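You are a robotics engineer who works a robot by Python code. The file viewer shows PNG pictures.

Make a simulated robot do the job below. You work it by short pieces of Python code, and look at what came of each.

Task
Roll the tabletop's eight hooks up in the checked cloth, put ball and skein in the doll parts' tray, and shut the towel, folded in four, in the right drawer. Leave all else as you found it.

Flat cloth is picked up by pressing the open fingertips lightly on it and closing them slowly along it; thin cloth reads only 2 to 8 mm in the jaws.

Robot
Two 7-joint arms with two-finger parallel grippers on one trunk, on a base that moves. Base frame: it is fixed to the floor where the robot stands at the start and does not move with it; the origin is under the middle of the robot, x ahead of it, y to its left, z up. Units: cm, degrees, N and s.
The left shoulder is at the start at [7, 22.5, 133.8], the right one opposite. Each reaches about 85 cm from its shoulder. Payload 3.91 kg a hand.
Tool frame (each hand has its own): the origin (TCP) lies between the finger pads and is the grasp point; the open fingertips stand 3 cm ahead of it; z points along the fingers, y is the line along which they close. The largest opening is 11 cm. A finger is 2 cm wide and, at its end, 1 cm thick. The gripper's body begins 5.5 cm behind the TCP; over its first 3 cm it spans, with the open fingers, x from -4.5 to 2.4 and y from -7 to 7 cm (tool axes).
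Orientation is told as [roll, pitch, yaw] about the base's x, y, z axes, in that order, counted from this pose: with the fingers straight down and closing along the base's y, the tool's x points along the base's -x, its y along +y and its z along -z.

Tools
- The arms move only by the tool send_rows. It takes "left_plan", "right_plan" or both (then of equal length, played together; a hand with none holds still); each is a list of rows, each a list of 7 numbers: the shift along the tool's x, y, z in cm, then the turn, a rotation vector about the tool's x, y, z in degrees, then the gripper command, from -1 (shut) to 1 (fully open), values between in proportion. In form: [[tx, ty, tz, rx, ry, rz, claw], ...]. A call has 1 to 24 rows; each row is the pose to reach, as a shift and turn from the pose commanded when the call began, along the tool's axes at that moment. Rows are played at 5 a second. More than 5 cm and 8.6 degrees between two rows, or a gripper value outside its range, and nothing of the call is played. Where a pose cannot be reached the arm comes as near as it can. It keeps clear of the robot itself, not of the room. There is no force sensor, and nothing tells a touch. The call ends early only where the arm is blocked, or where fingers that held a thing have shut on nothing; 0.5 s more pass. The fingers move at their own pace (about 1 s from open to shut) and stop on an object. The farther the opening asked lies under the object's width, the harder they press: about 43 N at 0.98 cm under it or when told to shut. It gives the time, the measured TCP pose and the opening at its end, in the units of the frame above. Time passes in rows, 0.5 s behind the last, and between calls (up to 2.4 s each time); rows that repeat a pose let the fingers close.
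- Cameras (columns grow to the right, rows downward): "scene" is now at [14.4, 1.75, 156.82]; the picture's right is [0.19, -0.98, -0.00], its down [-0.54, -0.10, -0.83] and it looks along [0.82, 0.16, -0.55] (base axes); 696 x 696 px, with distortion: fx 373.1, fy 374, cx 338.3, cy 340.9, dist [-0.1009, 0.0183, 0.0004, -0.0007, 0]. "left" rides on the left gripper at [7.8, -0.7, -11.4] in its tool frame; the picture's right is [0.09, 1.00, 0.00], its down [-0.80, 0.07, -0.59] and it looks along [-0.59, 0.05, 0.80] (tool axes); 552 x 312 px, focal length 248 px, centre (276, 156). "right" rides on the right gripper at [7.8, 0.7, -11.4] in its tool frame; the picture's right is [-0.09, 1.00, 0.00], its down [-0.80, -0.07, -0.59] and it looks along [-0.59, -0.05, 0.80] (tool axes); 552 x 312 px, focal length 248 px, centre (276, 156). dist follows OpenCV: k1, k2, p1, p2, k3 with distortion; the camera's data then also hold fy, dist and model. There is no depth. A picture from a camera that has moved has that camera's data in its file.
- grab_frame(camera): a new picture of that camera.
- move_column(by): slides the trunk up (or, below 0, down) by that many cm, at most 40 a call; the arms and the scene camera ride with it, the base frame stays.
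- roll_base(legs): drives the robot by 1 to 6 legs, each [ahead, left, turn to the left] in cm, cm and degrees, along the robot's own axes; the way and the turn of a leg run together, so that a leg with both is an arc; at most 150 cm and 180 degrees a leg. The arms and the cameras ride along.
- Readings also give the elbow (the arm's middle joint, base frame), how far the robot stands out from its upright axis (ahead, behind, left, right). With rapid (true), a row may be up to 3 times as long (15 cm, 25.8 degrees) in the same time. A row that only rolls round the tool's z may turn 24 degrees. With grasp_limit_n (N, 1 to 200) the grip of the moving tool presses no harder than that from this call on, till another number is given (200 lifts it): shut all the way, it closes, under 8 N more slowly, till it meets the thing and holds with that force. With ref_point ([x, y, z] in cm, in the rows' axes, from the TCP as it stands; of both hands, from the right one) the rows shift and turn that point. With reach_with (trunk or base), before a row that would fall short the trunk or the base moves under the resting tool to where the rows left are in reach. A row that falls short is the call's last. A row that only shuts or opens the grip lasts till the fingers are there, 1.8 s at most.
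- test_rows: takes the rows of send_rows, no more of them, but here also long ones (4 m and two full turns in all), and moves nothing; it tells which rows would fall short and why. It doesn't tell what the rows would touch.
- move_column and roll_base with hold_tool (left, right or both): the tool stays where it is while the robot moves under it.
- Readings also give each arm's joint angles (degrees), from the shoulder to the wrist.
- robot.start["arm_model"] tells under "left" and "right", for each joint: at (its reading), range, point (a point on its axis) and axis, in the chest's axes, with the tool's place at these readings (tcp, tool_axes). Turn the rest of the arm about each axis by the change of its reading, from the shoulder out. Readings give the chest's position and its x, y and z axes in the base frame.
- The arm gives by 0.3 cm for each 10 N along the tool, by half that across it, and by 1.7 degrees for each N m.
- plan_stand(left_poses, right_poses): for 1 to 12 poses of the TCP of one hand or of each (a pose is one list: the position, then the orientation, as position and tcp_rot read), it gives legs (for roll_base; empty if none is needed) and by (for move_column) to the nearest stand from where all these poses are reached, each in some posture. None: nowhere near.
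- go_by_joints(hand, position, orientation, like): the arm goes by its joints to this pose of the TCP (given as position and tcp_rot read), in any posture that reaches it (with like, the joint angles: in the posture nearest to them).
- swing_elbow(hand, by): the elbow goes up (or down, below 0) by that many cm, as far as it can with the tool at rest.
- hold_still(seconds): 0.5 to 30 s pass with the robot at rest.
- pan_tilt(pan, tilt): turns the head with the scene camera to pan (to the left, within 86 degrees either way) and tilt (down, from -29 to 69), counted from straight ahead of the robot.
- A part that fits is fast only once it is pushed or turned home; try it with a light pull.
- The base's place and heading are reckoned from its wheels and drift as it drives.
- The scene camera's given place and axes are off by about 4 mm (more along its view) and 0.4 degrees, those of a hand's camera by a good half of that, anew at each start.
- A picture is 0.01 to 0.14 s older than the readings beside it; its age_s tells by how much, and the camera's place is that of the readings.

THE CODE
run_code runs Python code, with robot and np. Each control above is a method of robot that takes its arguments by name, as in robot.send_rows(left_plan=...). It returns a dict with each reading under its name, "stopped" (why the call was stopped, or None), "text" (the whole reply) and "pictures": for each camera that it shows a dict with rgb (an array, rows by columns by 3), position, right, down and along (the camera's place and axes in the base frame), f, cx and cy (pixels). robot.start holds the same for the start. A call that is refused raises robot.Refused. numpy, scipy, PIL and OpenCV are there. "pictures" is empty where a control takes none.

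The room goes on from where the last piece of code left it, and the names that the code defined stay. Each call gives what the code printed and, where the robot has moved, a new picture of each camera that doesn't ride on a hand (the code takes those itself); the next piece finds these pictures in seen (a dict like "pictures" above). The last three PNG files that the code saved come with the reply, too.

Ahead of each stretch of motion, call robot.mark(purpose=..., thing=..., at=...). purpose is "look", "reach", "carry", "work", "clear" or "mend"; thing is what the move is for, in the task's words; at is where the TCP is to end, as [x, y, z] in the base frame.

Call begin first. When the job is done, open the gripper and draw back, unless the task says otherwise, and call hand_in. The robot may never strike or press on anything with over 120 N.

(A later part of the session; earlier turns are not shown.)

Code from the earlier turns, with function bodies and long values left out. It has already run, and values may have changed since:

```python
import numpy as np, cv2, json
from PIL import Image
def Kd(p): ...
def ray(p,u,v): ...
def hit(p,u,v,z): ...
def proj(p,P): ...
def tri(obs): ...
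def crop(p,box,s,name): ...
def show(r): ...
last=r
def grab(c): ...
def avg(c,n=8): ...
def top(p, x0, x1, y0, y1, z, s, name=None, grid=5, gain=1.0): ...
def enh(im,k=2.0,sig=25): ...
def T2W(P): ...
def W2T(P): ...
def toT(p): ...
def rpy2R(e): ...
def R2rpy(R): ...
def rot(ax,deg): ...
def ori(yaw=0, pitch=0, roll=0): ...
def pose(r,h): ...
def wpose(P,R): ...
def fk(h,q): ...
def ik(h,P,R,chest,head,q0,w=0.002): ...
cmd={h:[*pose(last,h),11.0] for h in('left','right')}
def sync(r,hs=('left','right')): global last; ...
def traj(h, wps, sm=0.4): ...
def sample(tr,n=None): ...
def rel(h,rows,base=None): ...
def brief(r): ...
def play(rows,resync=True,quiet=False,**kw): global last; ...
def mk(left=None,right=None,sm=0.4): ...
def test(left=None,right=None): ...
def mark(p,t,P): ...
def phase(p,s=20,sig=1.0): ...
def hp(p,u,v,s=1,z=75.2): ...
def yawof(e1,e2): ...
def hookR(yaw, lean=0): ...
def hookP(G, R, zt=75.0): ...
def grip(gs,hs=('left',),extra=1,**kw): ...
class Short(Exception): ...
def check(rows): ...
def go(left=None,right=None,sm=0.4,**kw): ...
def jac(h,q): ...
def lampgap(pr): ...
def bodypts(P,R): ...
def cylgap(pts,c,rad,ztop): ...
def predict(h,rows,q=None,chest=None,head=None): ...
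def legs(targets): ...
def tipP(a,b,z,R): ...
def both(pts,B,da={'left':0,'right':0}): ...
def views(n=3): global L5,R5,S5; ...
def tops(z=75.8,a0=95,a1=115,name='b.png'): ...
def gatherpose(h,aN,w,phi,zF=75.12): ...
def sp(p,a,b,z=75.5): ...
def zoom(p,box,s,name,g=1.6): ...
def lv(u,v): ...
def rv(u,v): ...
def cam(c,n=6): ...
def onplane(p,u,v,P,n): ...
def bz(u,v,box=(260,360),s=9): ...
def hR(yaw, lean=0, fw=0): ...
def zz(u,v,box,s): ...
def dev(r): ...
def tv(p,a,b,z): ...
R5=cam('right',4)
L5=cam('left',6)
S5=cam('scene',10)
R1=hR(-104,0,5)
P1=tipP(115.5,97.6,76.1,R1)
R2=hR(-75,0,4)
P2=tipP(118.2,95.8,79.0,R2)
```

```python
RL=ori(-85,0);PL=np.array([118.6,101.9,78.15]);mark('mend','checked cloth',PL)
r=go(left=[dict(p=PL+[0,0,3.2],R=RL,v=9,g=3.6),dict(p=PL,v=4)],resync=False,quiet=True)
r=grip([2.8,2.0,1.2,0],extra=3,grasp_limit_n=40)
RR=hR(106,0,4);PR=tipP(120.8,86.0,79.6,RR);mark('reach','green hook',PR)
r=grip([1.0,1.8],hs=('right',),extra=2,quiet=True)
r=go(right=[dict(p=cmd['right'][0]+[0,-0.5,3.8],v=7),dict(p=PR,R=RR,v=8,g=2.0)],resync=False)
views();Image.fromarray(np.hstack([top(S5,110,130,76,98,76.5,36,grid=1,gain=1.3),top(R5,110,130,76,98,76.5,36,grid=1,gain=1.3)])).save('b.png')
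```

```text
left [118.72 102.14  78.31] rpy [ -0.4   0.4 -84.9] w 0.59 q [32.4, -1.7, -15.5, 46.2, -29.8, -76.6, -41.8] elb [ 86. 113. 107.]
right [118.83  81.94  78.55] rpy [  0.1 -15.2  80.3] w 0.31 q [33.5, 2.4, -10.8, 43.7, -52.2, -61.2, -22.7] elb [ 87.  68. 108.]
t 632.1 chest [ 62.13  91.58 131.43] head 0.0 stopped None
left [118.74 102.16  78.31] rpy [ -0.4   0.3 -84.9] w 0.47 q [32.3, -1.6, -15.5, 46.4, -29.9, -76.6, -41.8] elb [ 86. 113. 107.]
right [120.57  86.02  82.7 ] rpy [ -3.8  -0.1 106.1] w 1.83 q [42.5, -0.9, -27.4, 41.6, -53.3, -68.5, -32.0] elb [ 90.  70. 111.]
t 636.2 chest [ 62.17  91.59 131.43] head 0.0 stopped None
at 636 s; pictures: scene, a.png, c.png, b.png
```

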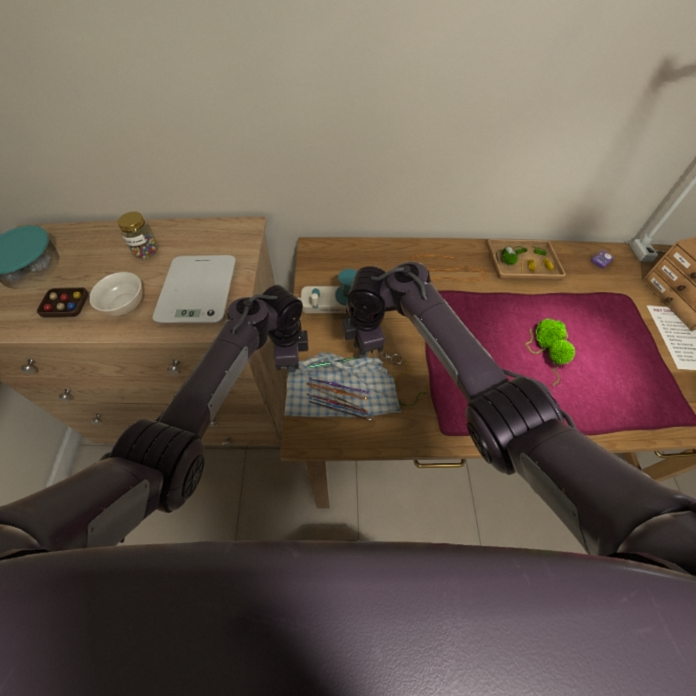

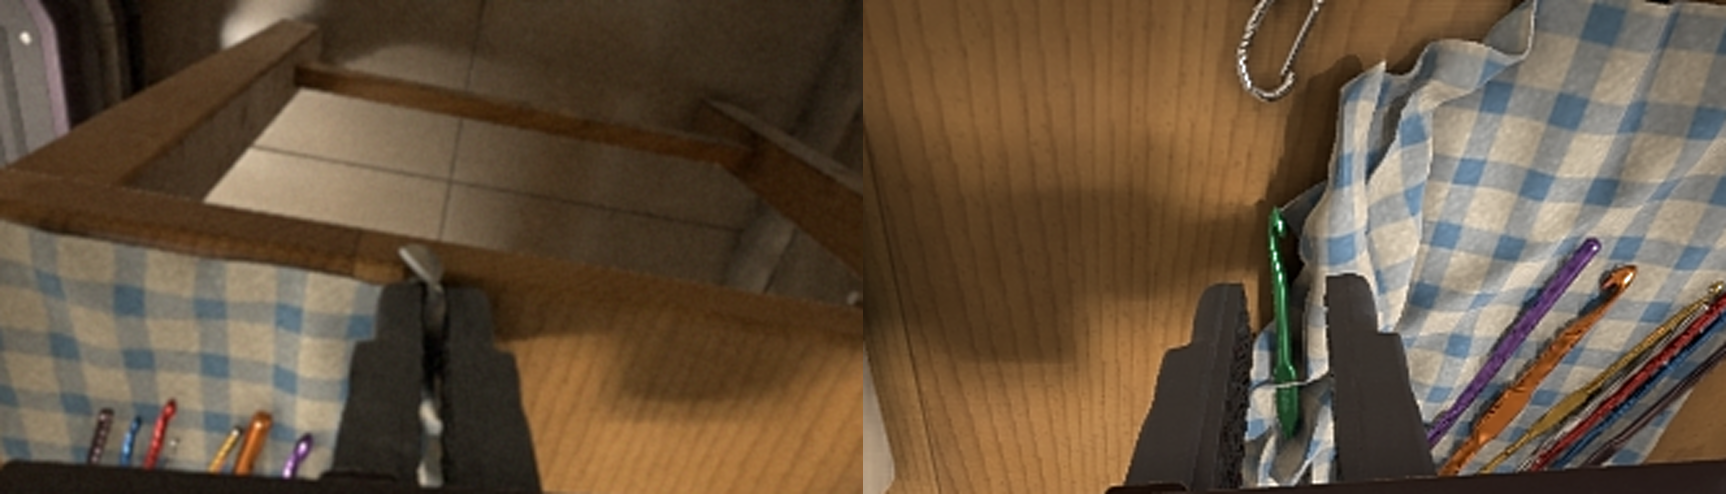

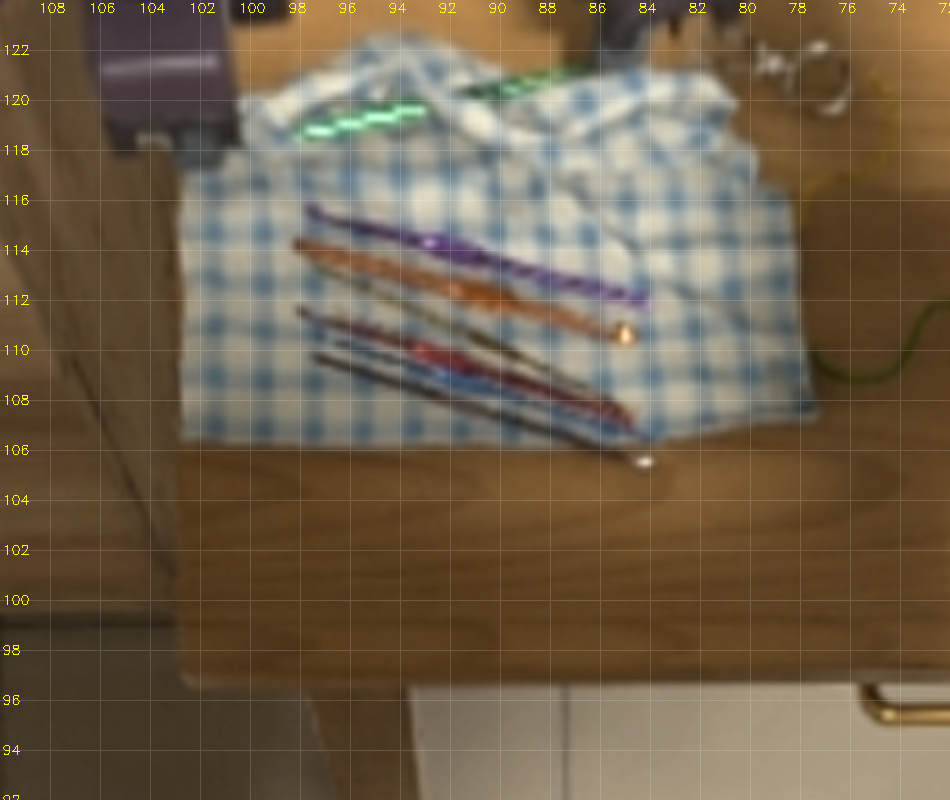

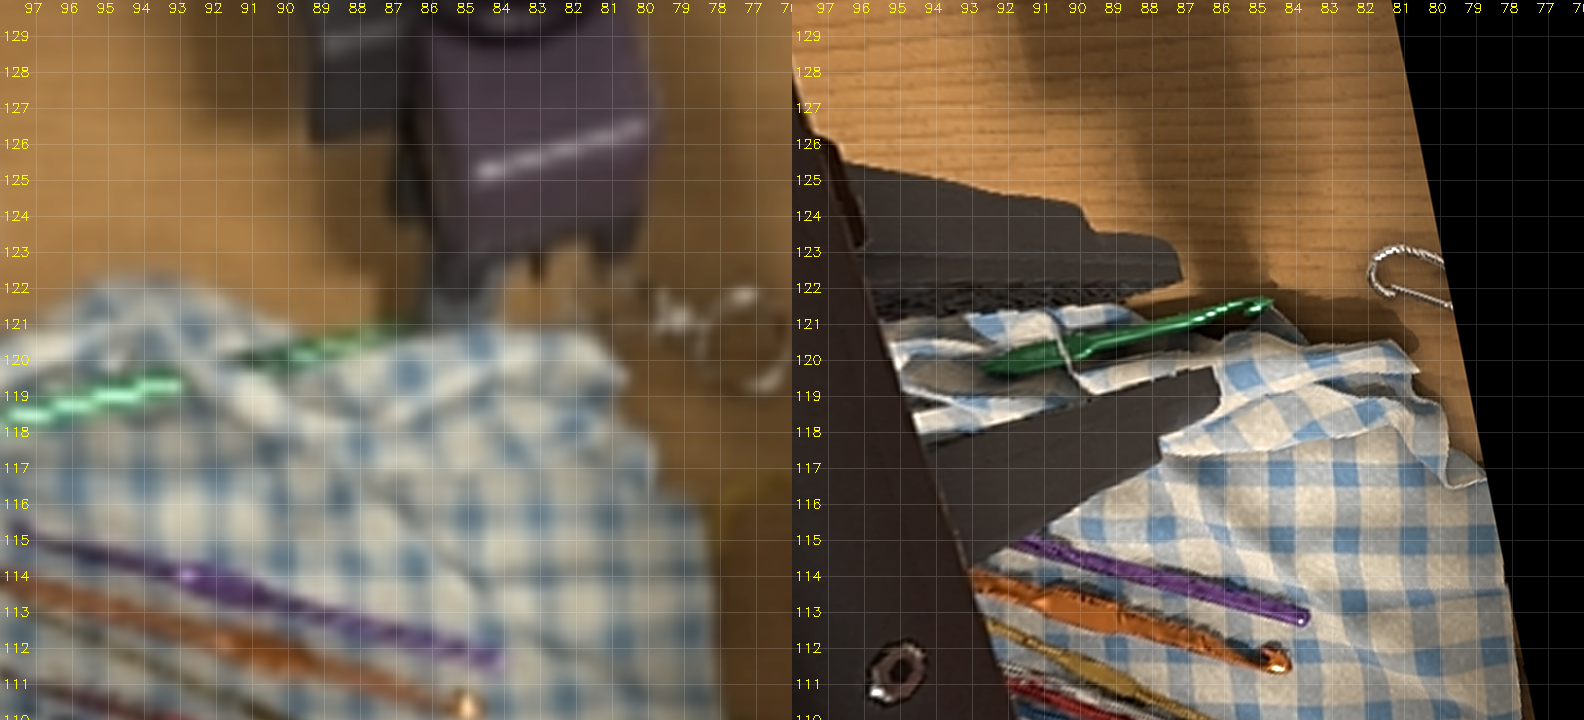

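```python
RR=hR(103.5,0,4);PR=tipP(121.35,86.0,75.6,RR);mark('reach','green hook',PR)
r=go(right=[dict(p=PR+[0,0,2],R=RR,v=5,g=1.5),dict(p=PR,v=2.5)],resync=False)
R5=cam('right',6);zoom(R5,(216,50,336,180),7,'a.png',1.7)
for z in(75.4,75.8,76.2): print(z,hit(R5,*zz(420,400,(216,50),7),z).round(2))
```

```text
left [118.74 102.17  78.31] rpy [ -0.4   0.3 -84.9] w 0.47 q [32.3, -1.6, -15.5, 46.4, -29.8, -76.6, -41.8] elb [ 86. 113. 107.]
right [121.16  86.1   78.63] rpy [ -3.9   0.  103.9] w 1.52 q [45.4, -3.1, -32.2, 29.6, -41.9, -60.2, -38.7] elb [ 91.  72. 112.]
t 638.2 chest [ 62.18  91.6  131.43] head 0.0 stopped None
75.4 [121.36  85.28  75.4 ]
75.8 [121.36  85.08  75.8 ]
76.2 [121.36  84.89  76.2 ]
at 638 s; pictures: scene, a.png
```

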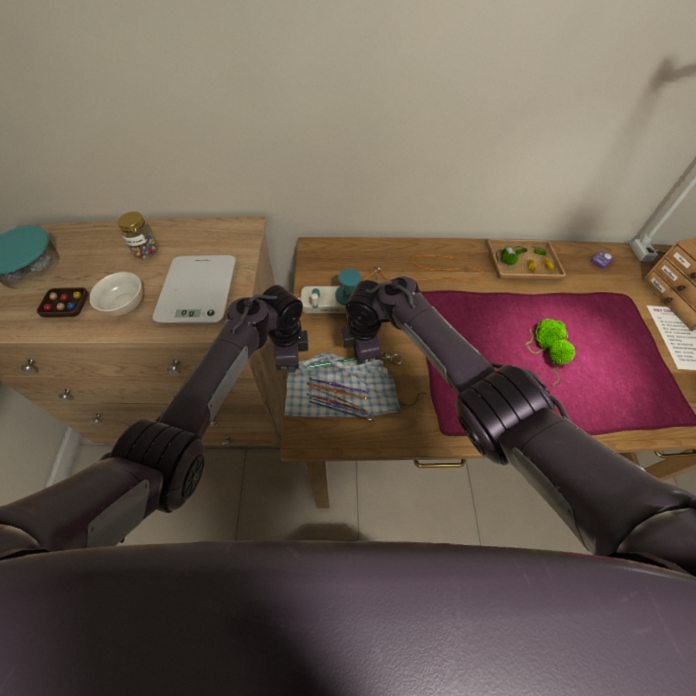

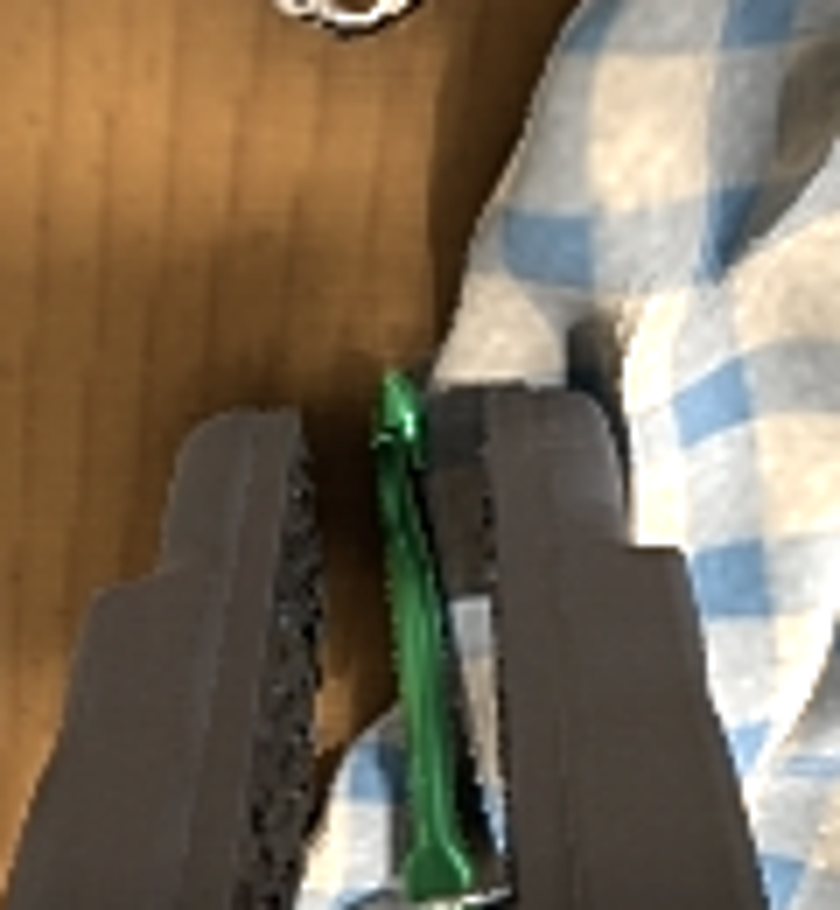

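```python
r=grip([0.8,0],hs=('right',),extra=3,grasp_limit_n=50)
if 0.15<r['right_width']<0.8:
    mark('mend','green hook',[122.5,72,80])
    for a,b,z,yw in((121.6,84.5,76.6,101),(121.8,82.5,77,99),(121.9,80,77.2,97),(122,77,77.3,96),(122,74,77.4,95)):
        R4=hR(yw,0,4);r=go(right=[dict(p=tipP(a,b,z,R4),R=R4,v=3)],sm=0.2,resync=False,quiet=True);d=dev(r);print(b,d,r['left_width'],r['right_width'])
        if d[1][1]>1.1 or r['right_width']<0.1: break
views();zoom(S5,(265,330,445,410),8,'b.png',1.4)
```

```text
left [118.74 102.17  78.31] rpy [ -0.4   0.3 -84.9] w 0.47 q [32.3, -1.6, -15.5, 46.4, -29.8, -76.6, -41.8] elb [ 86. 113. 107.]
right [121.22  86.15  78.65] rpy [ -3.8   0.  103.9] w 0.34 q [45.7, -3.3, -32.1, 29.0, -41.7, -60.2, -39.0] elb [ 91.  72. 112.]
t 639.7 chest [ 62.19  91.6  131.43] head 0.0 stopped None
84.5 [array([0.15, 0.25, 0.16]), array([-0.04,  0.32,  0.04])] 0.47 0.34
82.5 [array([0.12, 0.03, 0.17]), array([0.01, 0.38, 0.03])] 0.47 0.34
80 [array([ 0.1 , -0.02,  0.18]), array([-0.02,  0.4 ,  0.01])] 0.47 0.34
77 [array([ 0.11, -0.22,  0.19]), array([-0.04,  0.52,  0.05])] 0.47 0.34
74 [array([ 0.07, -0.39,  0.21]), array([-0.04,  0.46, -0.  ])] 0.47 0.34
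at 649 s; pictures: scene, a.png, c.png, b.png
```

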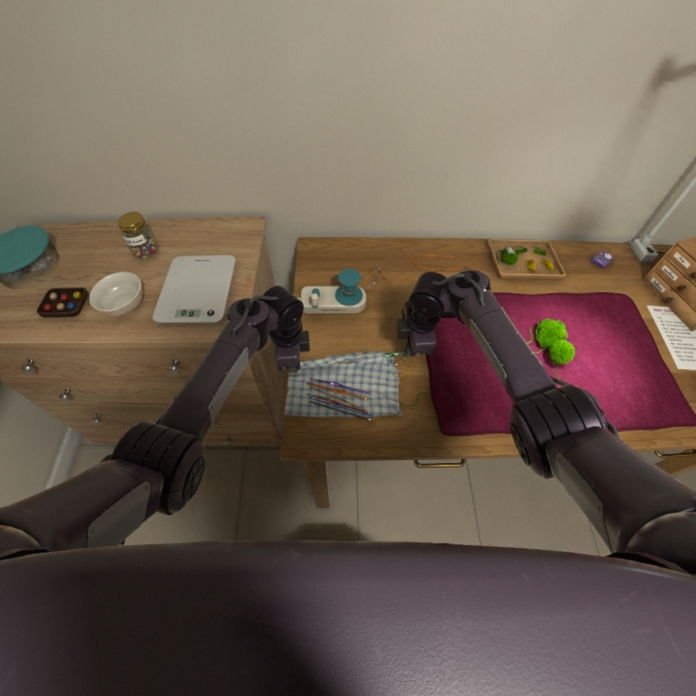

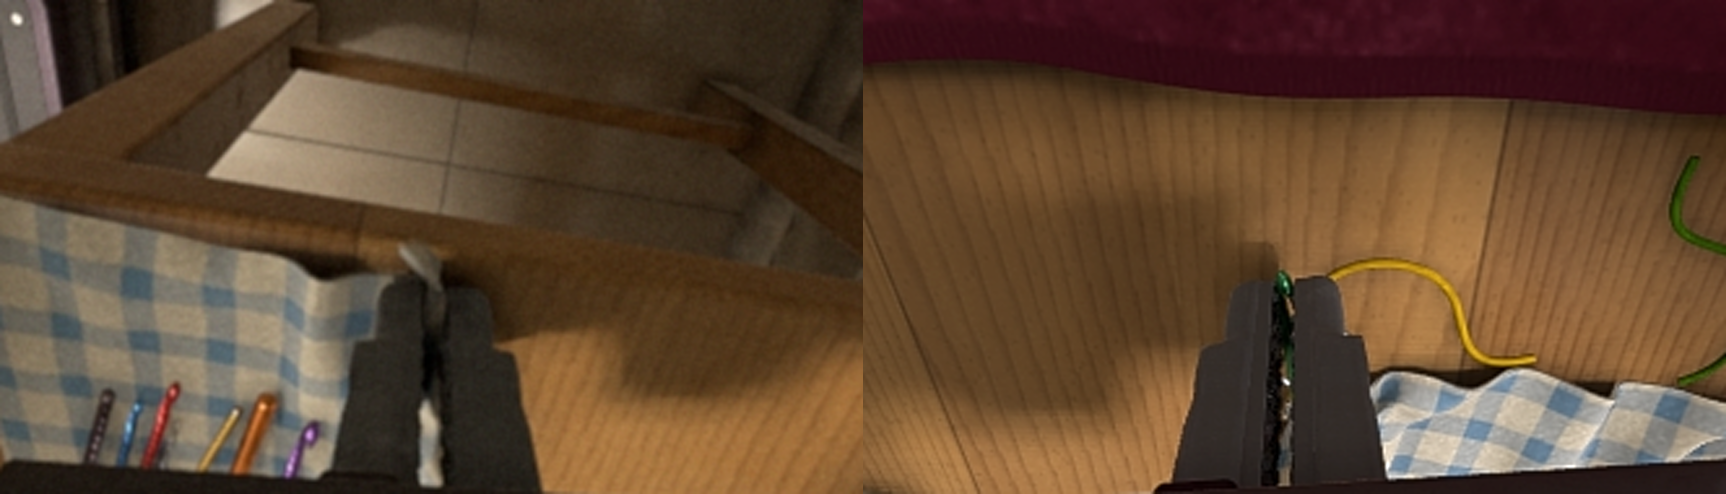

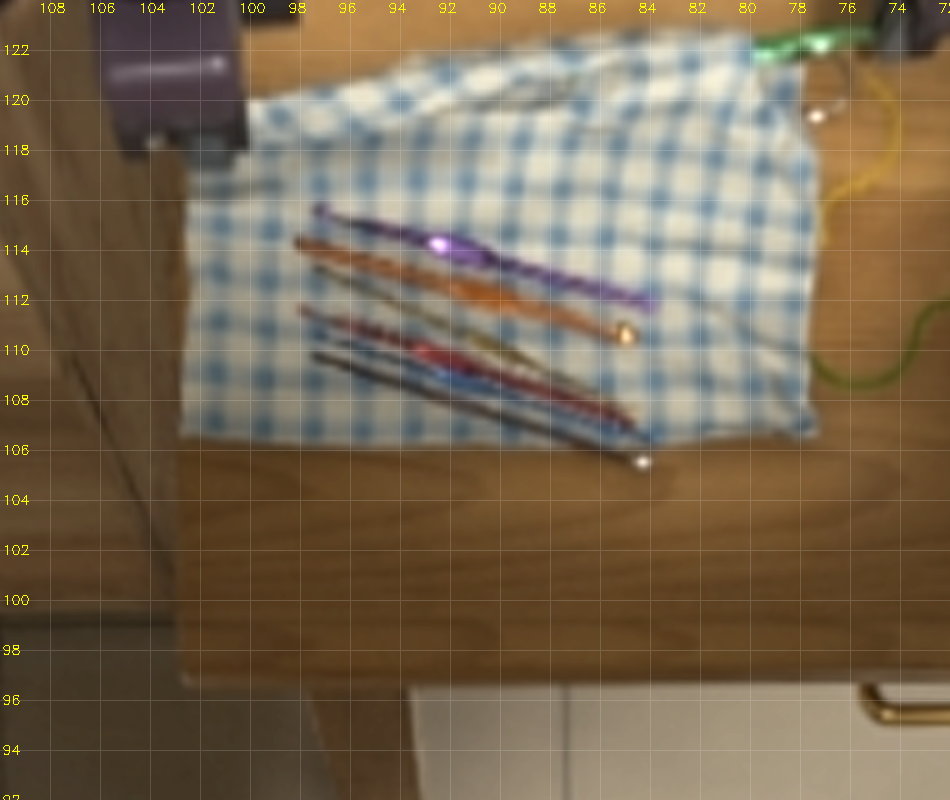

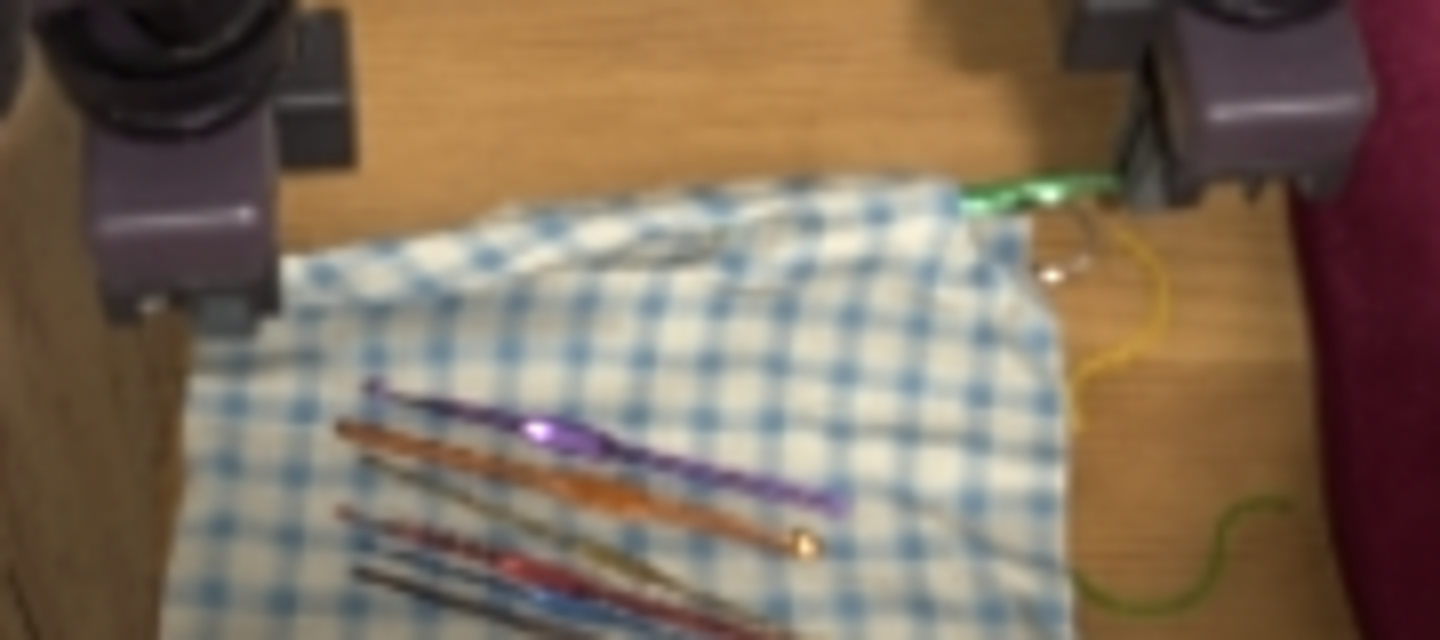

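```python
views()
print(pose(last,'left') if False else '')
print(cmd['left'][0],cmd['left'][2],cmd['right'][0],cmd['right'][2])
```

```text
[118.6  101.9   78.15] 0 [121.79  73.98  80.39] 0.0
at 652 s; pictures: a.png, c.png
```

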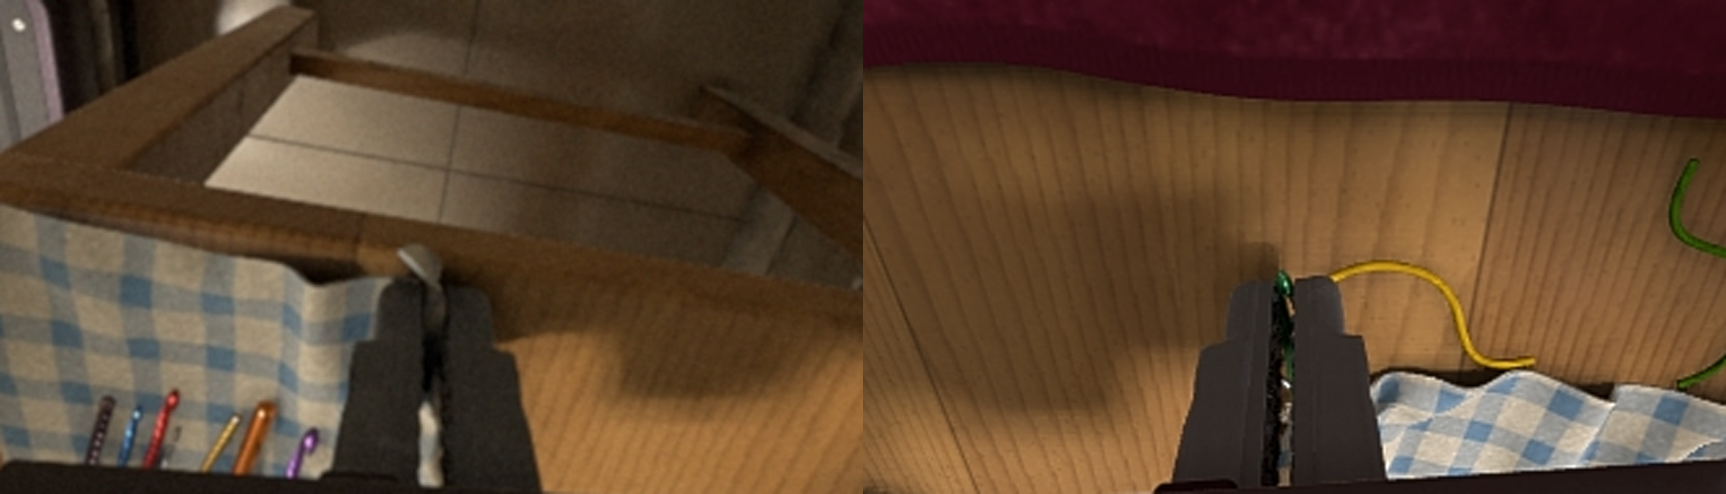

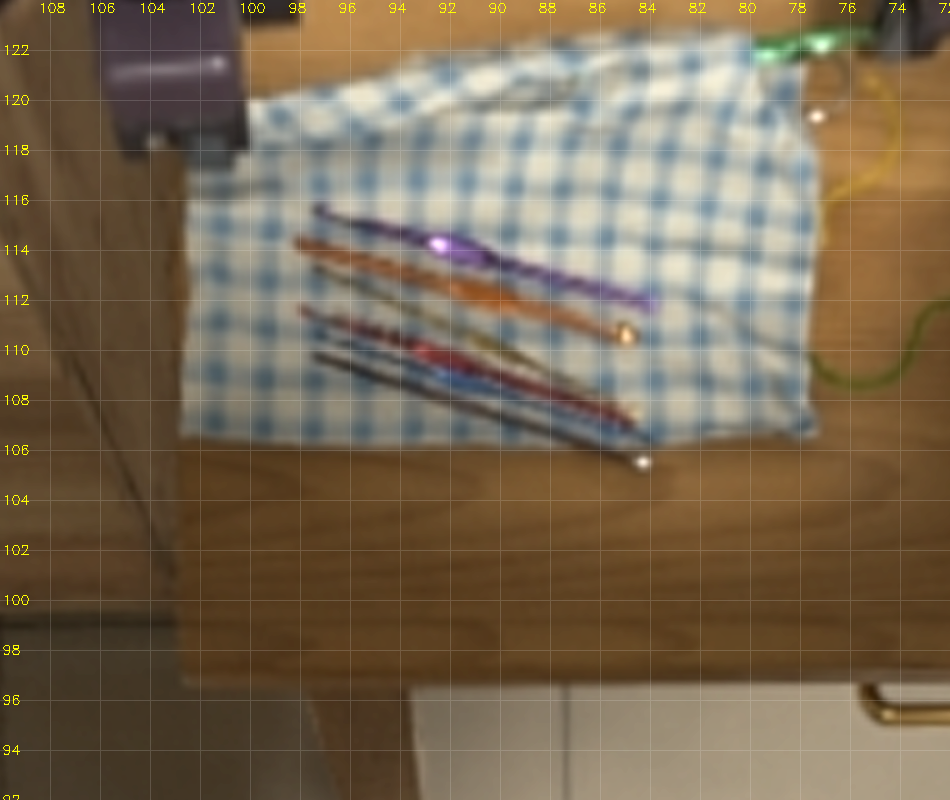

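```python
Image.fromarray(S5['rgb'].astype(np.uint8)).resize((1392,1392),Image.BICUBIC).save('a.png')
top(S5,112,130,68,96,77,36,'b.png',grid=2,gain=1.4)
print(dev(last))
```

```text
[array([ 0.07, -0.39,  0.21]), array([-0.04,  0.46, -0.  ])]
at 652 s; pictures: a.png, b.png
```

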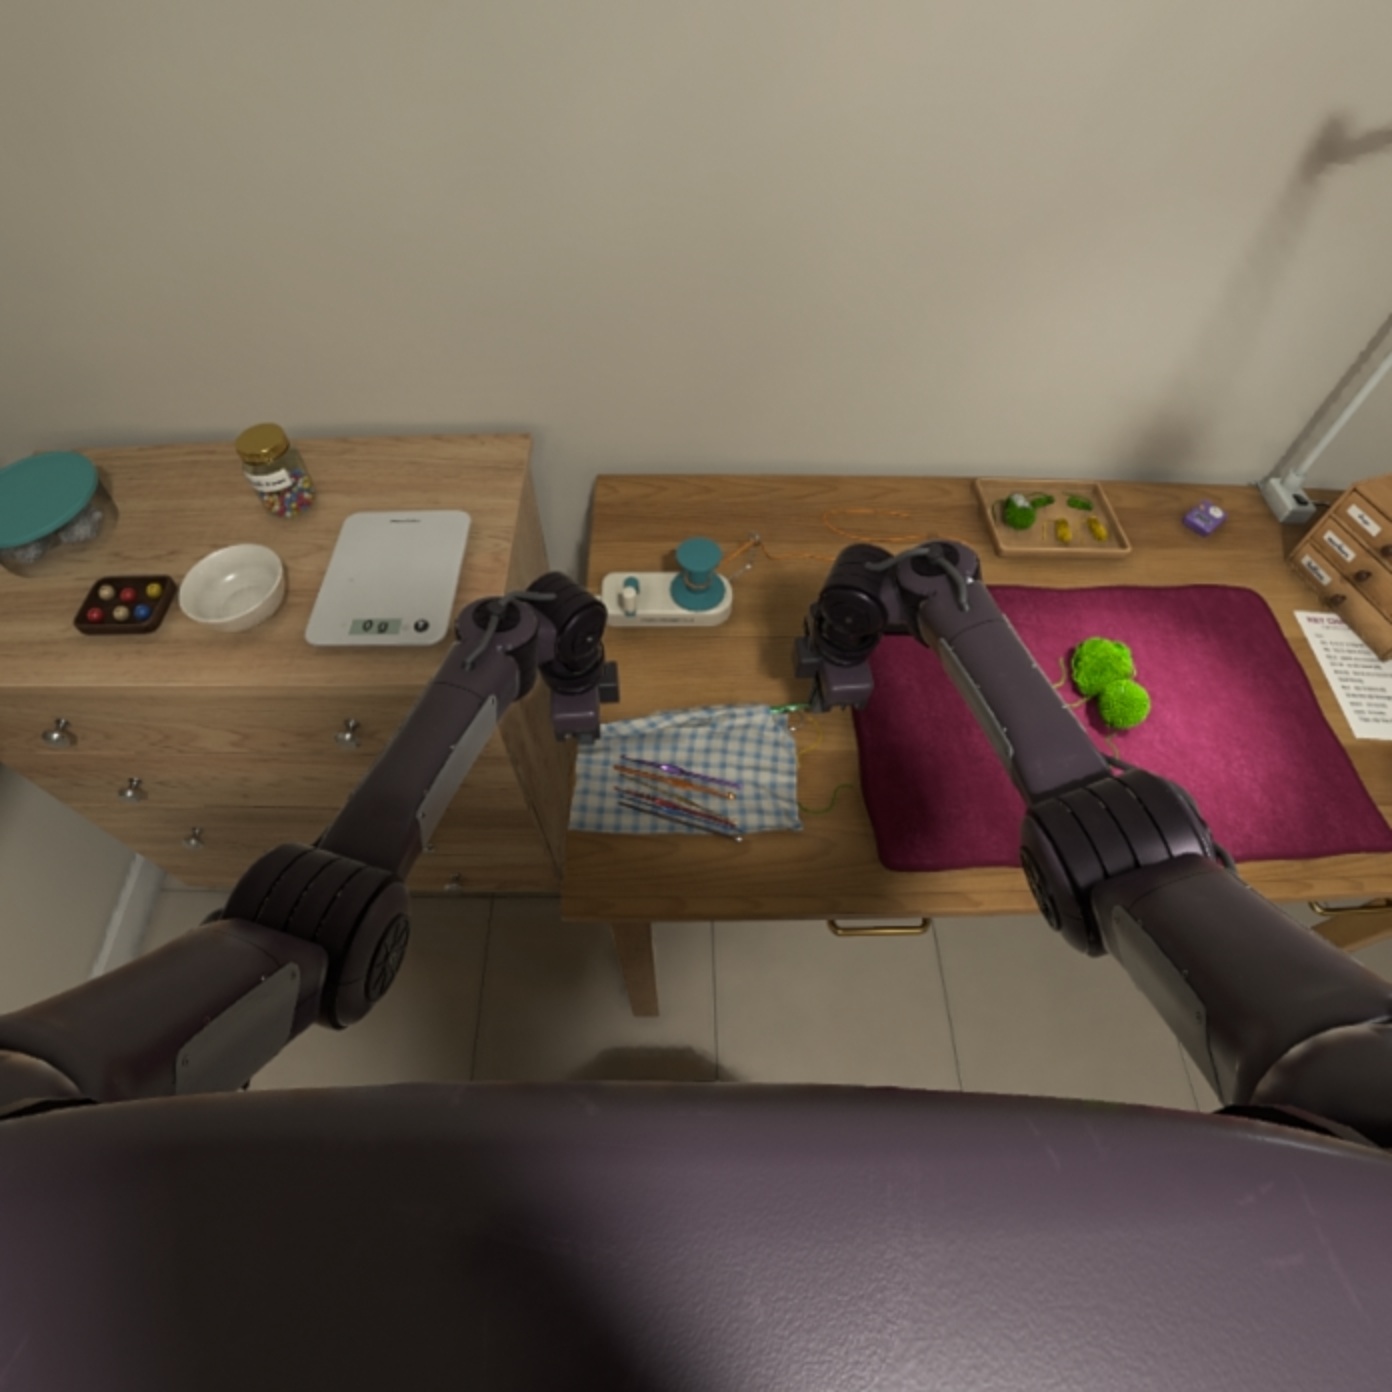

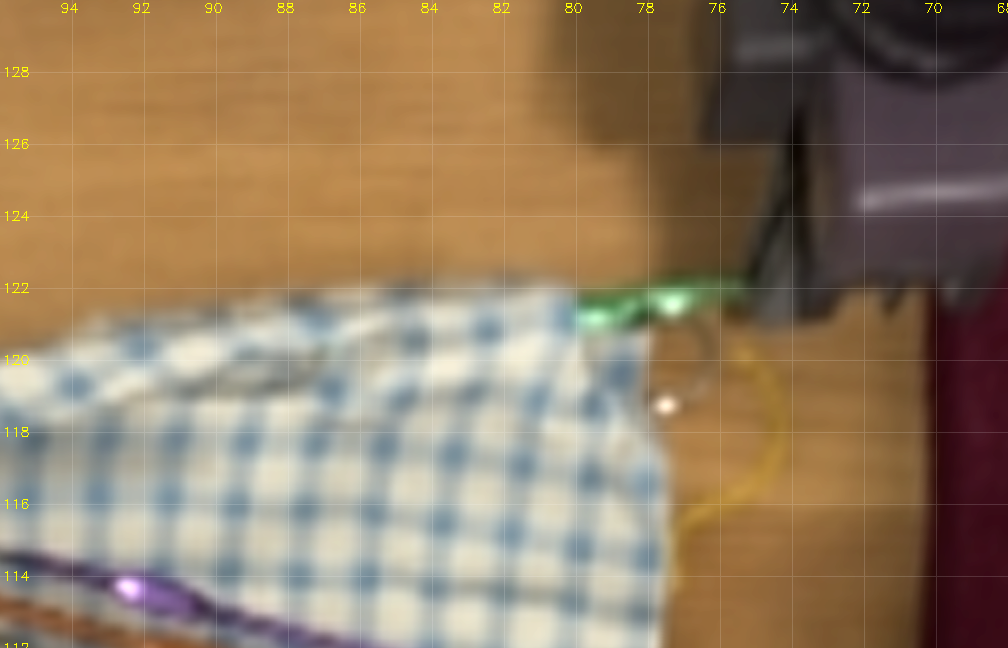

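```python
mark('mend','green hook',cmd['right'][0]+np.array([.3,-10,1]))
P=cmd['right'][0].copy();R=cmd['right'][1]
for i in range(5):
    P=P+np.array([.08,-2,.25 if i<4 else 0])
    r=go(right=[dict(p=P,R=R,g=0,T=.6)],resync=False,quiet=True)
    d=dev(r);print(i,d,r['left_width'],r['right_width'],r['stopped'])
    if r['stopped'] or np.linalg.norm(d[1])>1.1: break
brief(r);views();top(S5,108,130,58,106,77,25,'b.png',grid=2,gain=1.4)
```

```text
0 [array([0.06, 0.15, 0.17]), array([0.02, 0.04, 0.07])] 0.47 0.34 None
1 [array([ 0.11, -0.28,  0.19]), array([-0.  ,  0.42, -0.05])] 0.47 0.34 None
2 [array([0.04, 0.22, 0.16]), array([-0.  ,  0.13, -0.02])] 0.47 0.34 None
3 [array([0.04, 0.22, 0.16]), array([0.03, 0.08, 0.03])] 0.47 0.34 None
4 [array([0.04, 0.22, 0.16]), array([ 0.02,  0.07, -0.02])] 0.47 0.34 None
left [118.64 102.12  78.31] rpy [ -0.1   0.3 -84.7] w 0.47 q [31.8, -1.5, -15.5, 47.1, -29.9, -76.5, -41.6] elb [ 86. 113. 107.]
right [122.21  64.05  81.37] rpy [-3.9  0.  95.3] w 0.34 q [42.4, 17.8, -19.0, 38.7, -58.6, -59.5, -35.7] elb [ 89.  61. 112.]
t 659.7 chest [ 62.17  91.47 131.43] head 0.0 stopped None
at 660 s; pictures: scene, a.png, c.png, b.png
```

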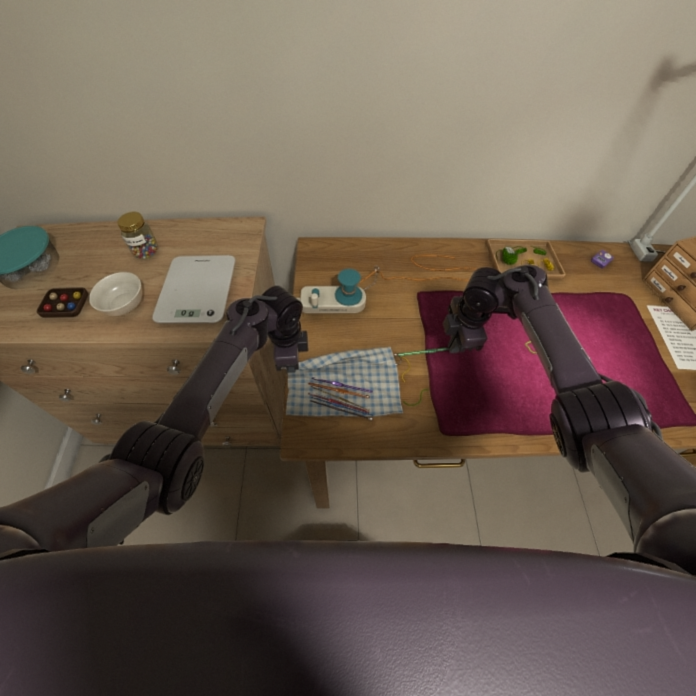

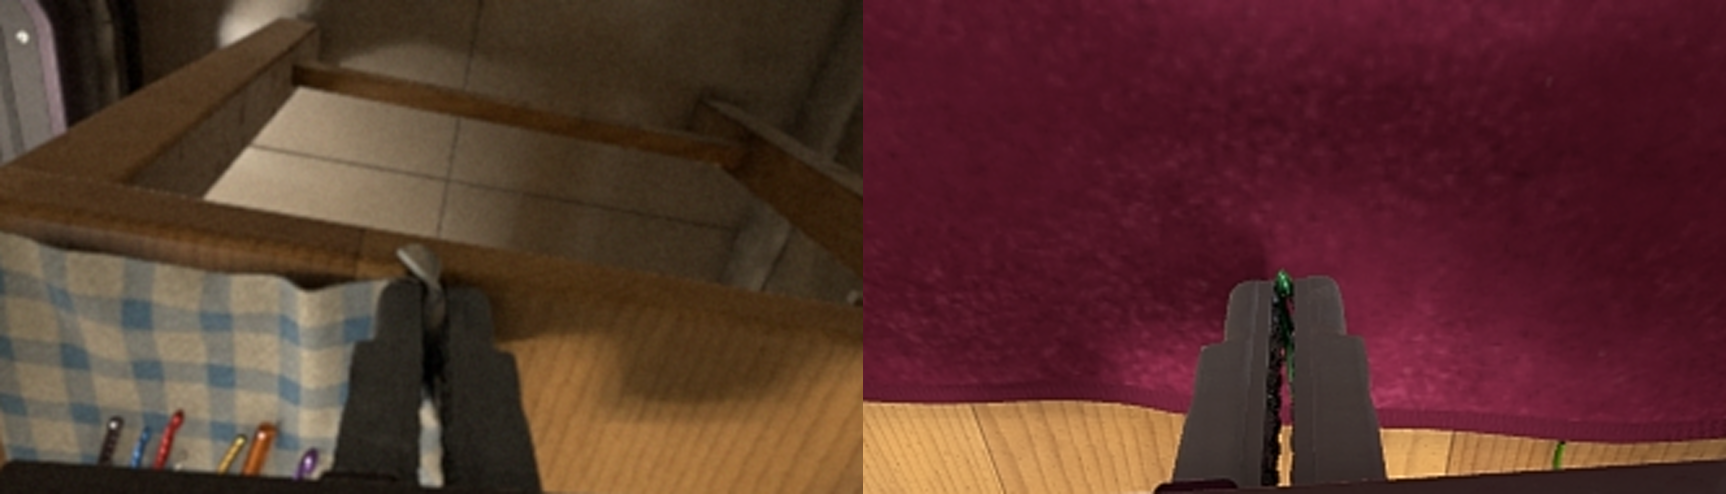

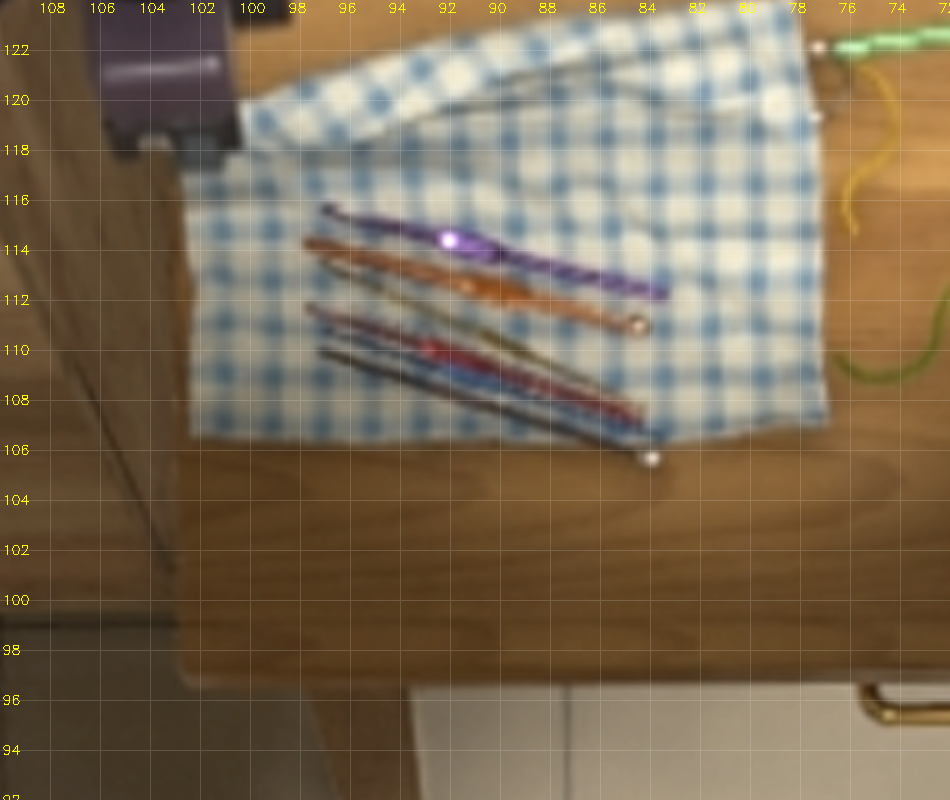

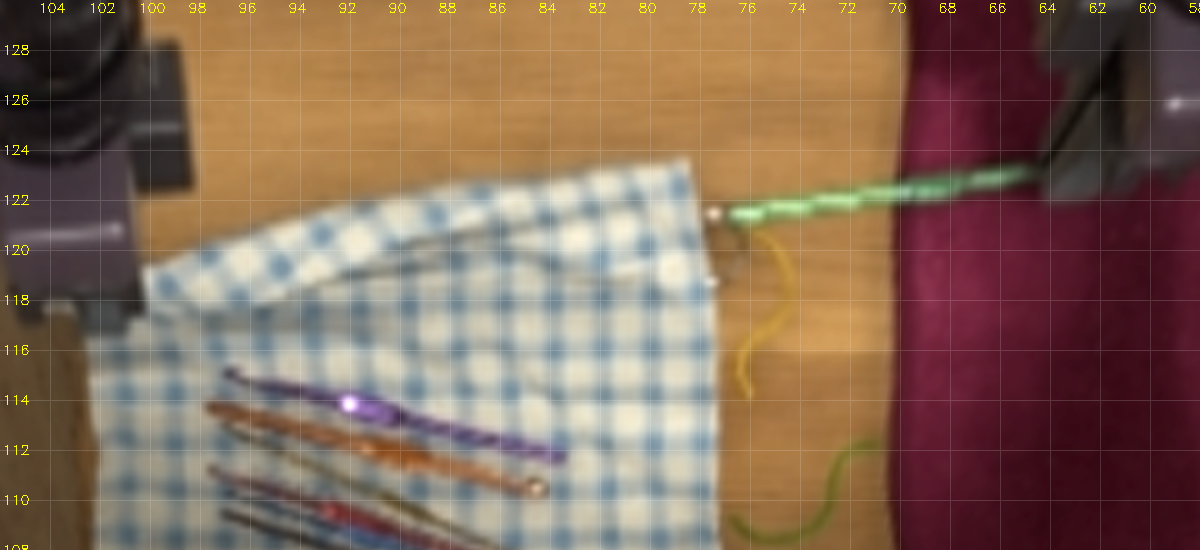

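```python
Rg=hR(79,5,6)
Pg=tipP(109.5,85.0,76.2,Rg)
mark('carry','green hook',Pg)
Pl=cmd['left'][0].copy();Rl=cmd['left'][1]
left=[dict(p=Pl,R=Rl,g=2.6,T=.8),dict(p=Pl+[0,0,4],R=Rl,g=2.6,T=.7),dict(p=[119.5,101.8,87],R=ori(-90,-5),g=2.6,T=1.0)]
right=[dict(p=[118,72,83.5],R=hR(88,5,5),g=0,T=.9),dict(p=Pg+[0.3,-.5,3],R=Rg,g=0,T=1.2),dict(p=Pg+[0,0,1.0],R=Rg,g=0,T=.6)]
r=go(left=left,right=right,resync=False)
views()
```

```text
left [119.52 102.06  86.98] rpy [  4.7   0.1 -89.7] w 2.64 q [27.9, -3.0, -9.0, 65.9, -38.9, -88.9, -41.4] elb [ 84. 112. 106.]
right [109.12  84.88  80.28] rpy [-6.  -5.  79.7] w 0.34 q [16.2, 7.7, -25.2, 77.3, -57.7, -73.0, 1.9] elb [ 79.  66. 103.]
t 664.1 chest [ 62.15  91.6  131.45] head 0.0 stopped None
at 664 s; pictures: scene, a.png, c.png
```

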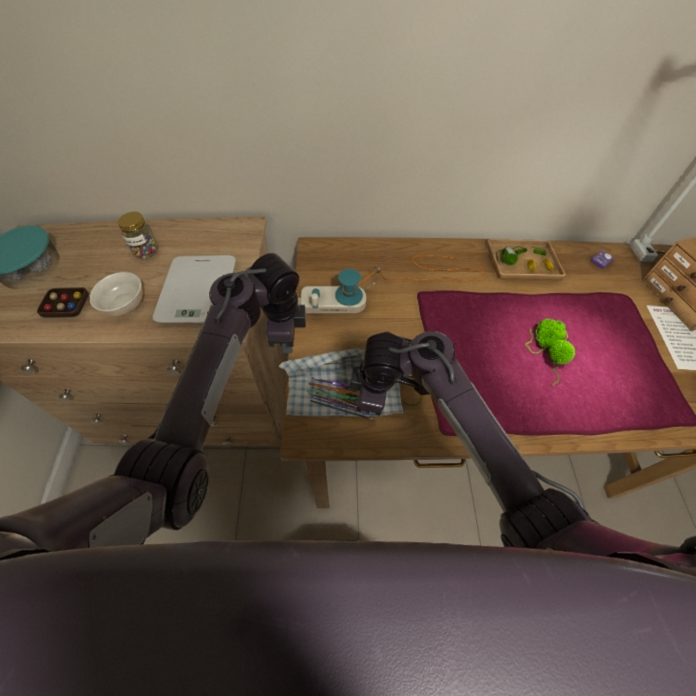

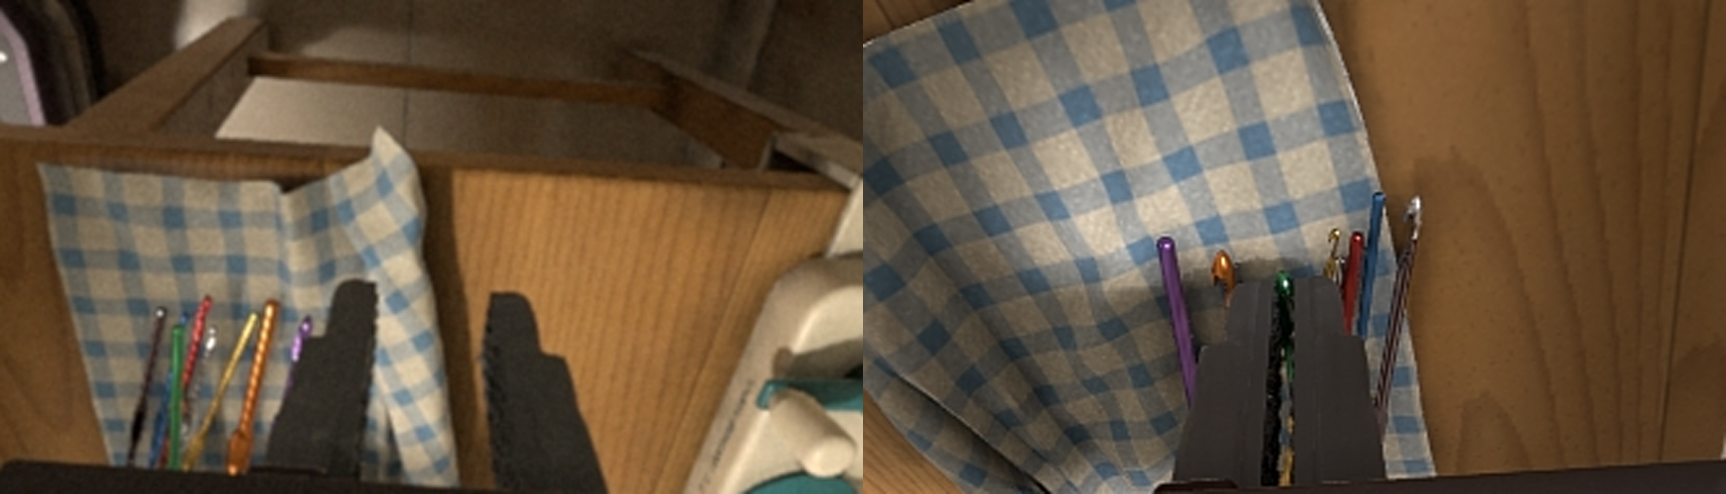

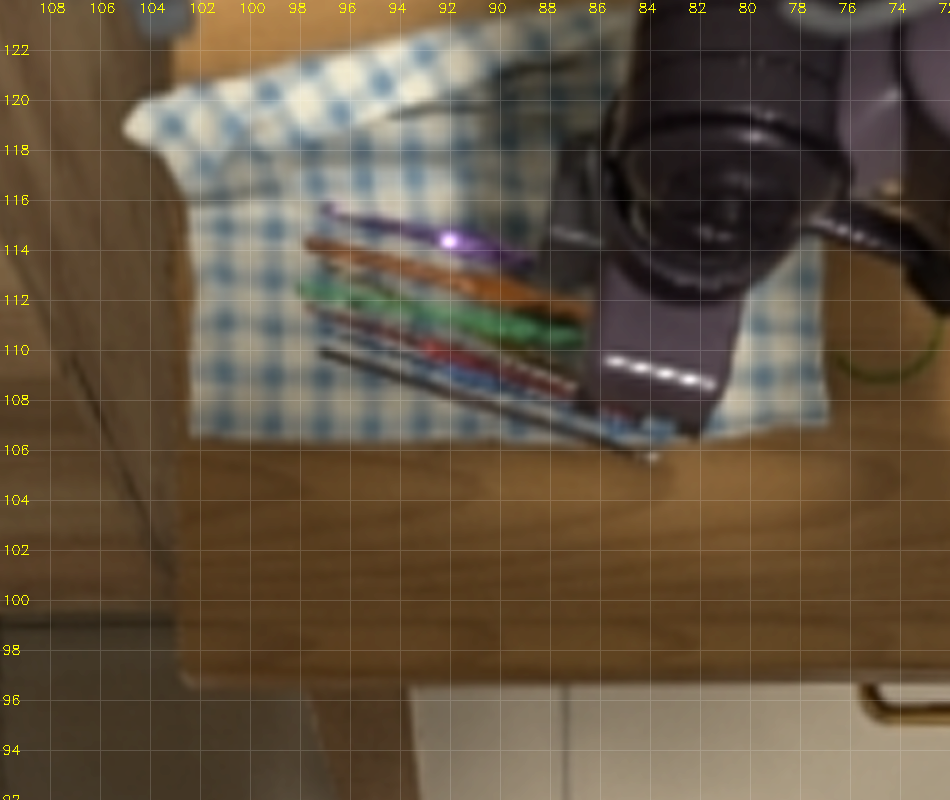

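```python
Pg2=Pg+[0.2,0,-.1]
r=go(right=[dict(p=Pg2,R=Rg,g=0,T=.5)],resync=False,quiet=True);print(dev(r))
r=grip([1.3],hs=('right',),extra=1,quiet=True)
mark('reach','checked cloth',[122,80,85])
r=go(right=[dict(p=Pg2+[0,0,3],R=Rg,g=1.3,T=.6),dict(p=[119,80.5,87],R=ori(90,-5),g=2.6,T=1.2)],resync=False)
views()
Image.fromarray(np.hstack([top(L5,108,128,88,108,76,40,grid=1,gain=1.5),top(R5,108,128,72,92,76,40,grid=1,gain=1.4)])).save('b.png')
top(S5,100,128,72,110,76,25,'c.png',grid=2,gain=1.4)
```

```text
[array([ 0.02,  0.26, -0.01]), array([-0.03,  0.03,  0.11])]
left [119.52 102.07  86.99] rpy [  4.7   0.1 -89.7] w 2.64 q [27.8, -3.0, -9.0, 66.1, -39.0, -89.0, -41.4] elb [ 84. 112. 106.]
right [119.04  80.58  87.05] rpy [-4.9 -0.2 90.1] w 2.64 q [35.3, 2.0, -13.0, 58.1, -71.3, -81.1, -8.6] elb [ 88.  69. 108.]
t 669.0 chest [ 62.22  91.6  131.45] head 0.0 stopped None
at 669 s; pictures: scene, a.png, b.png, c.png
```

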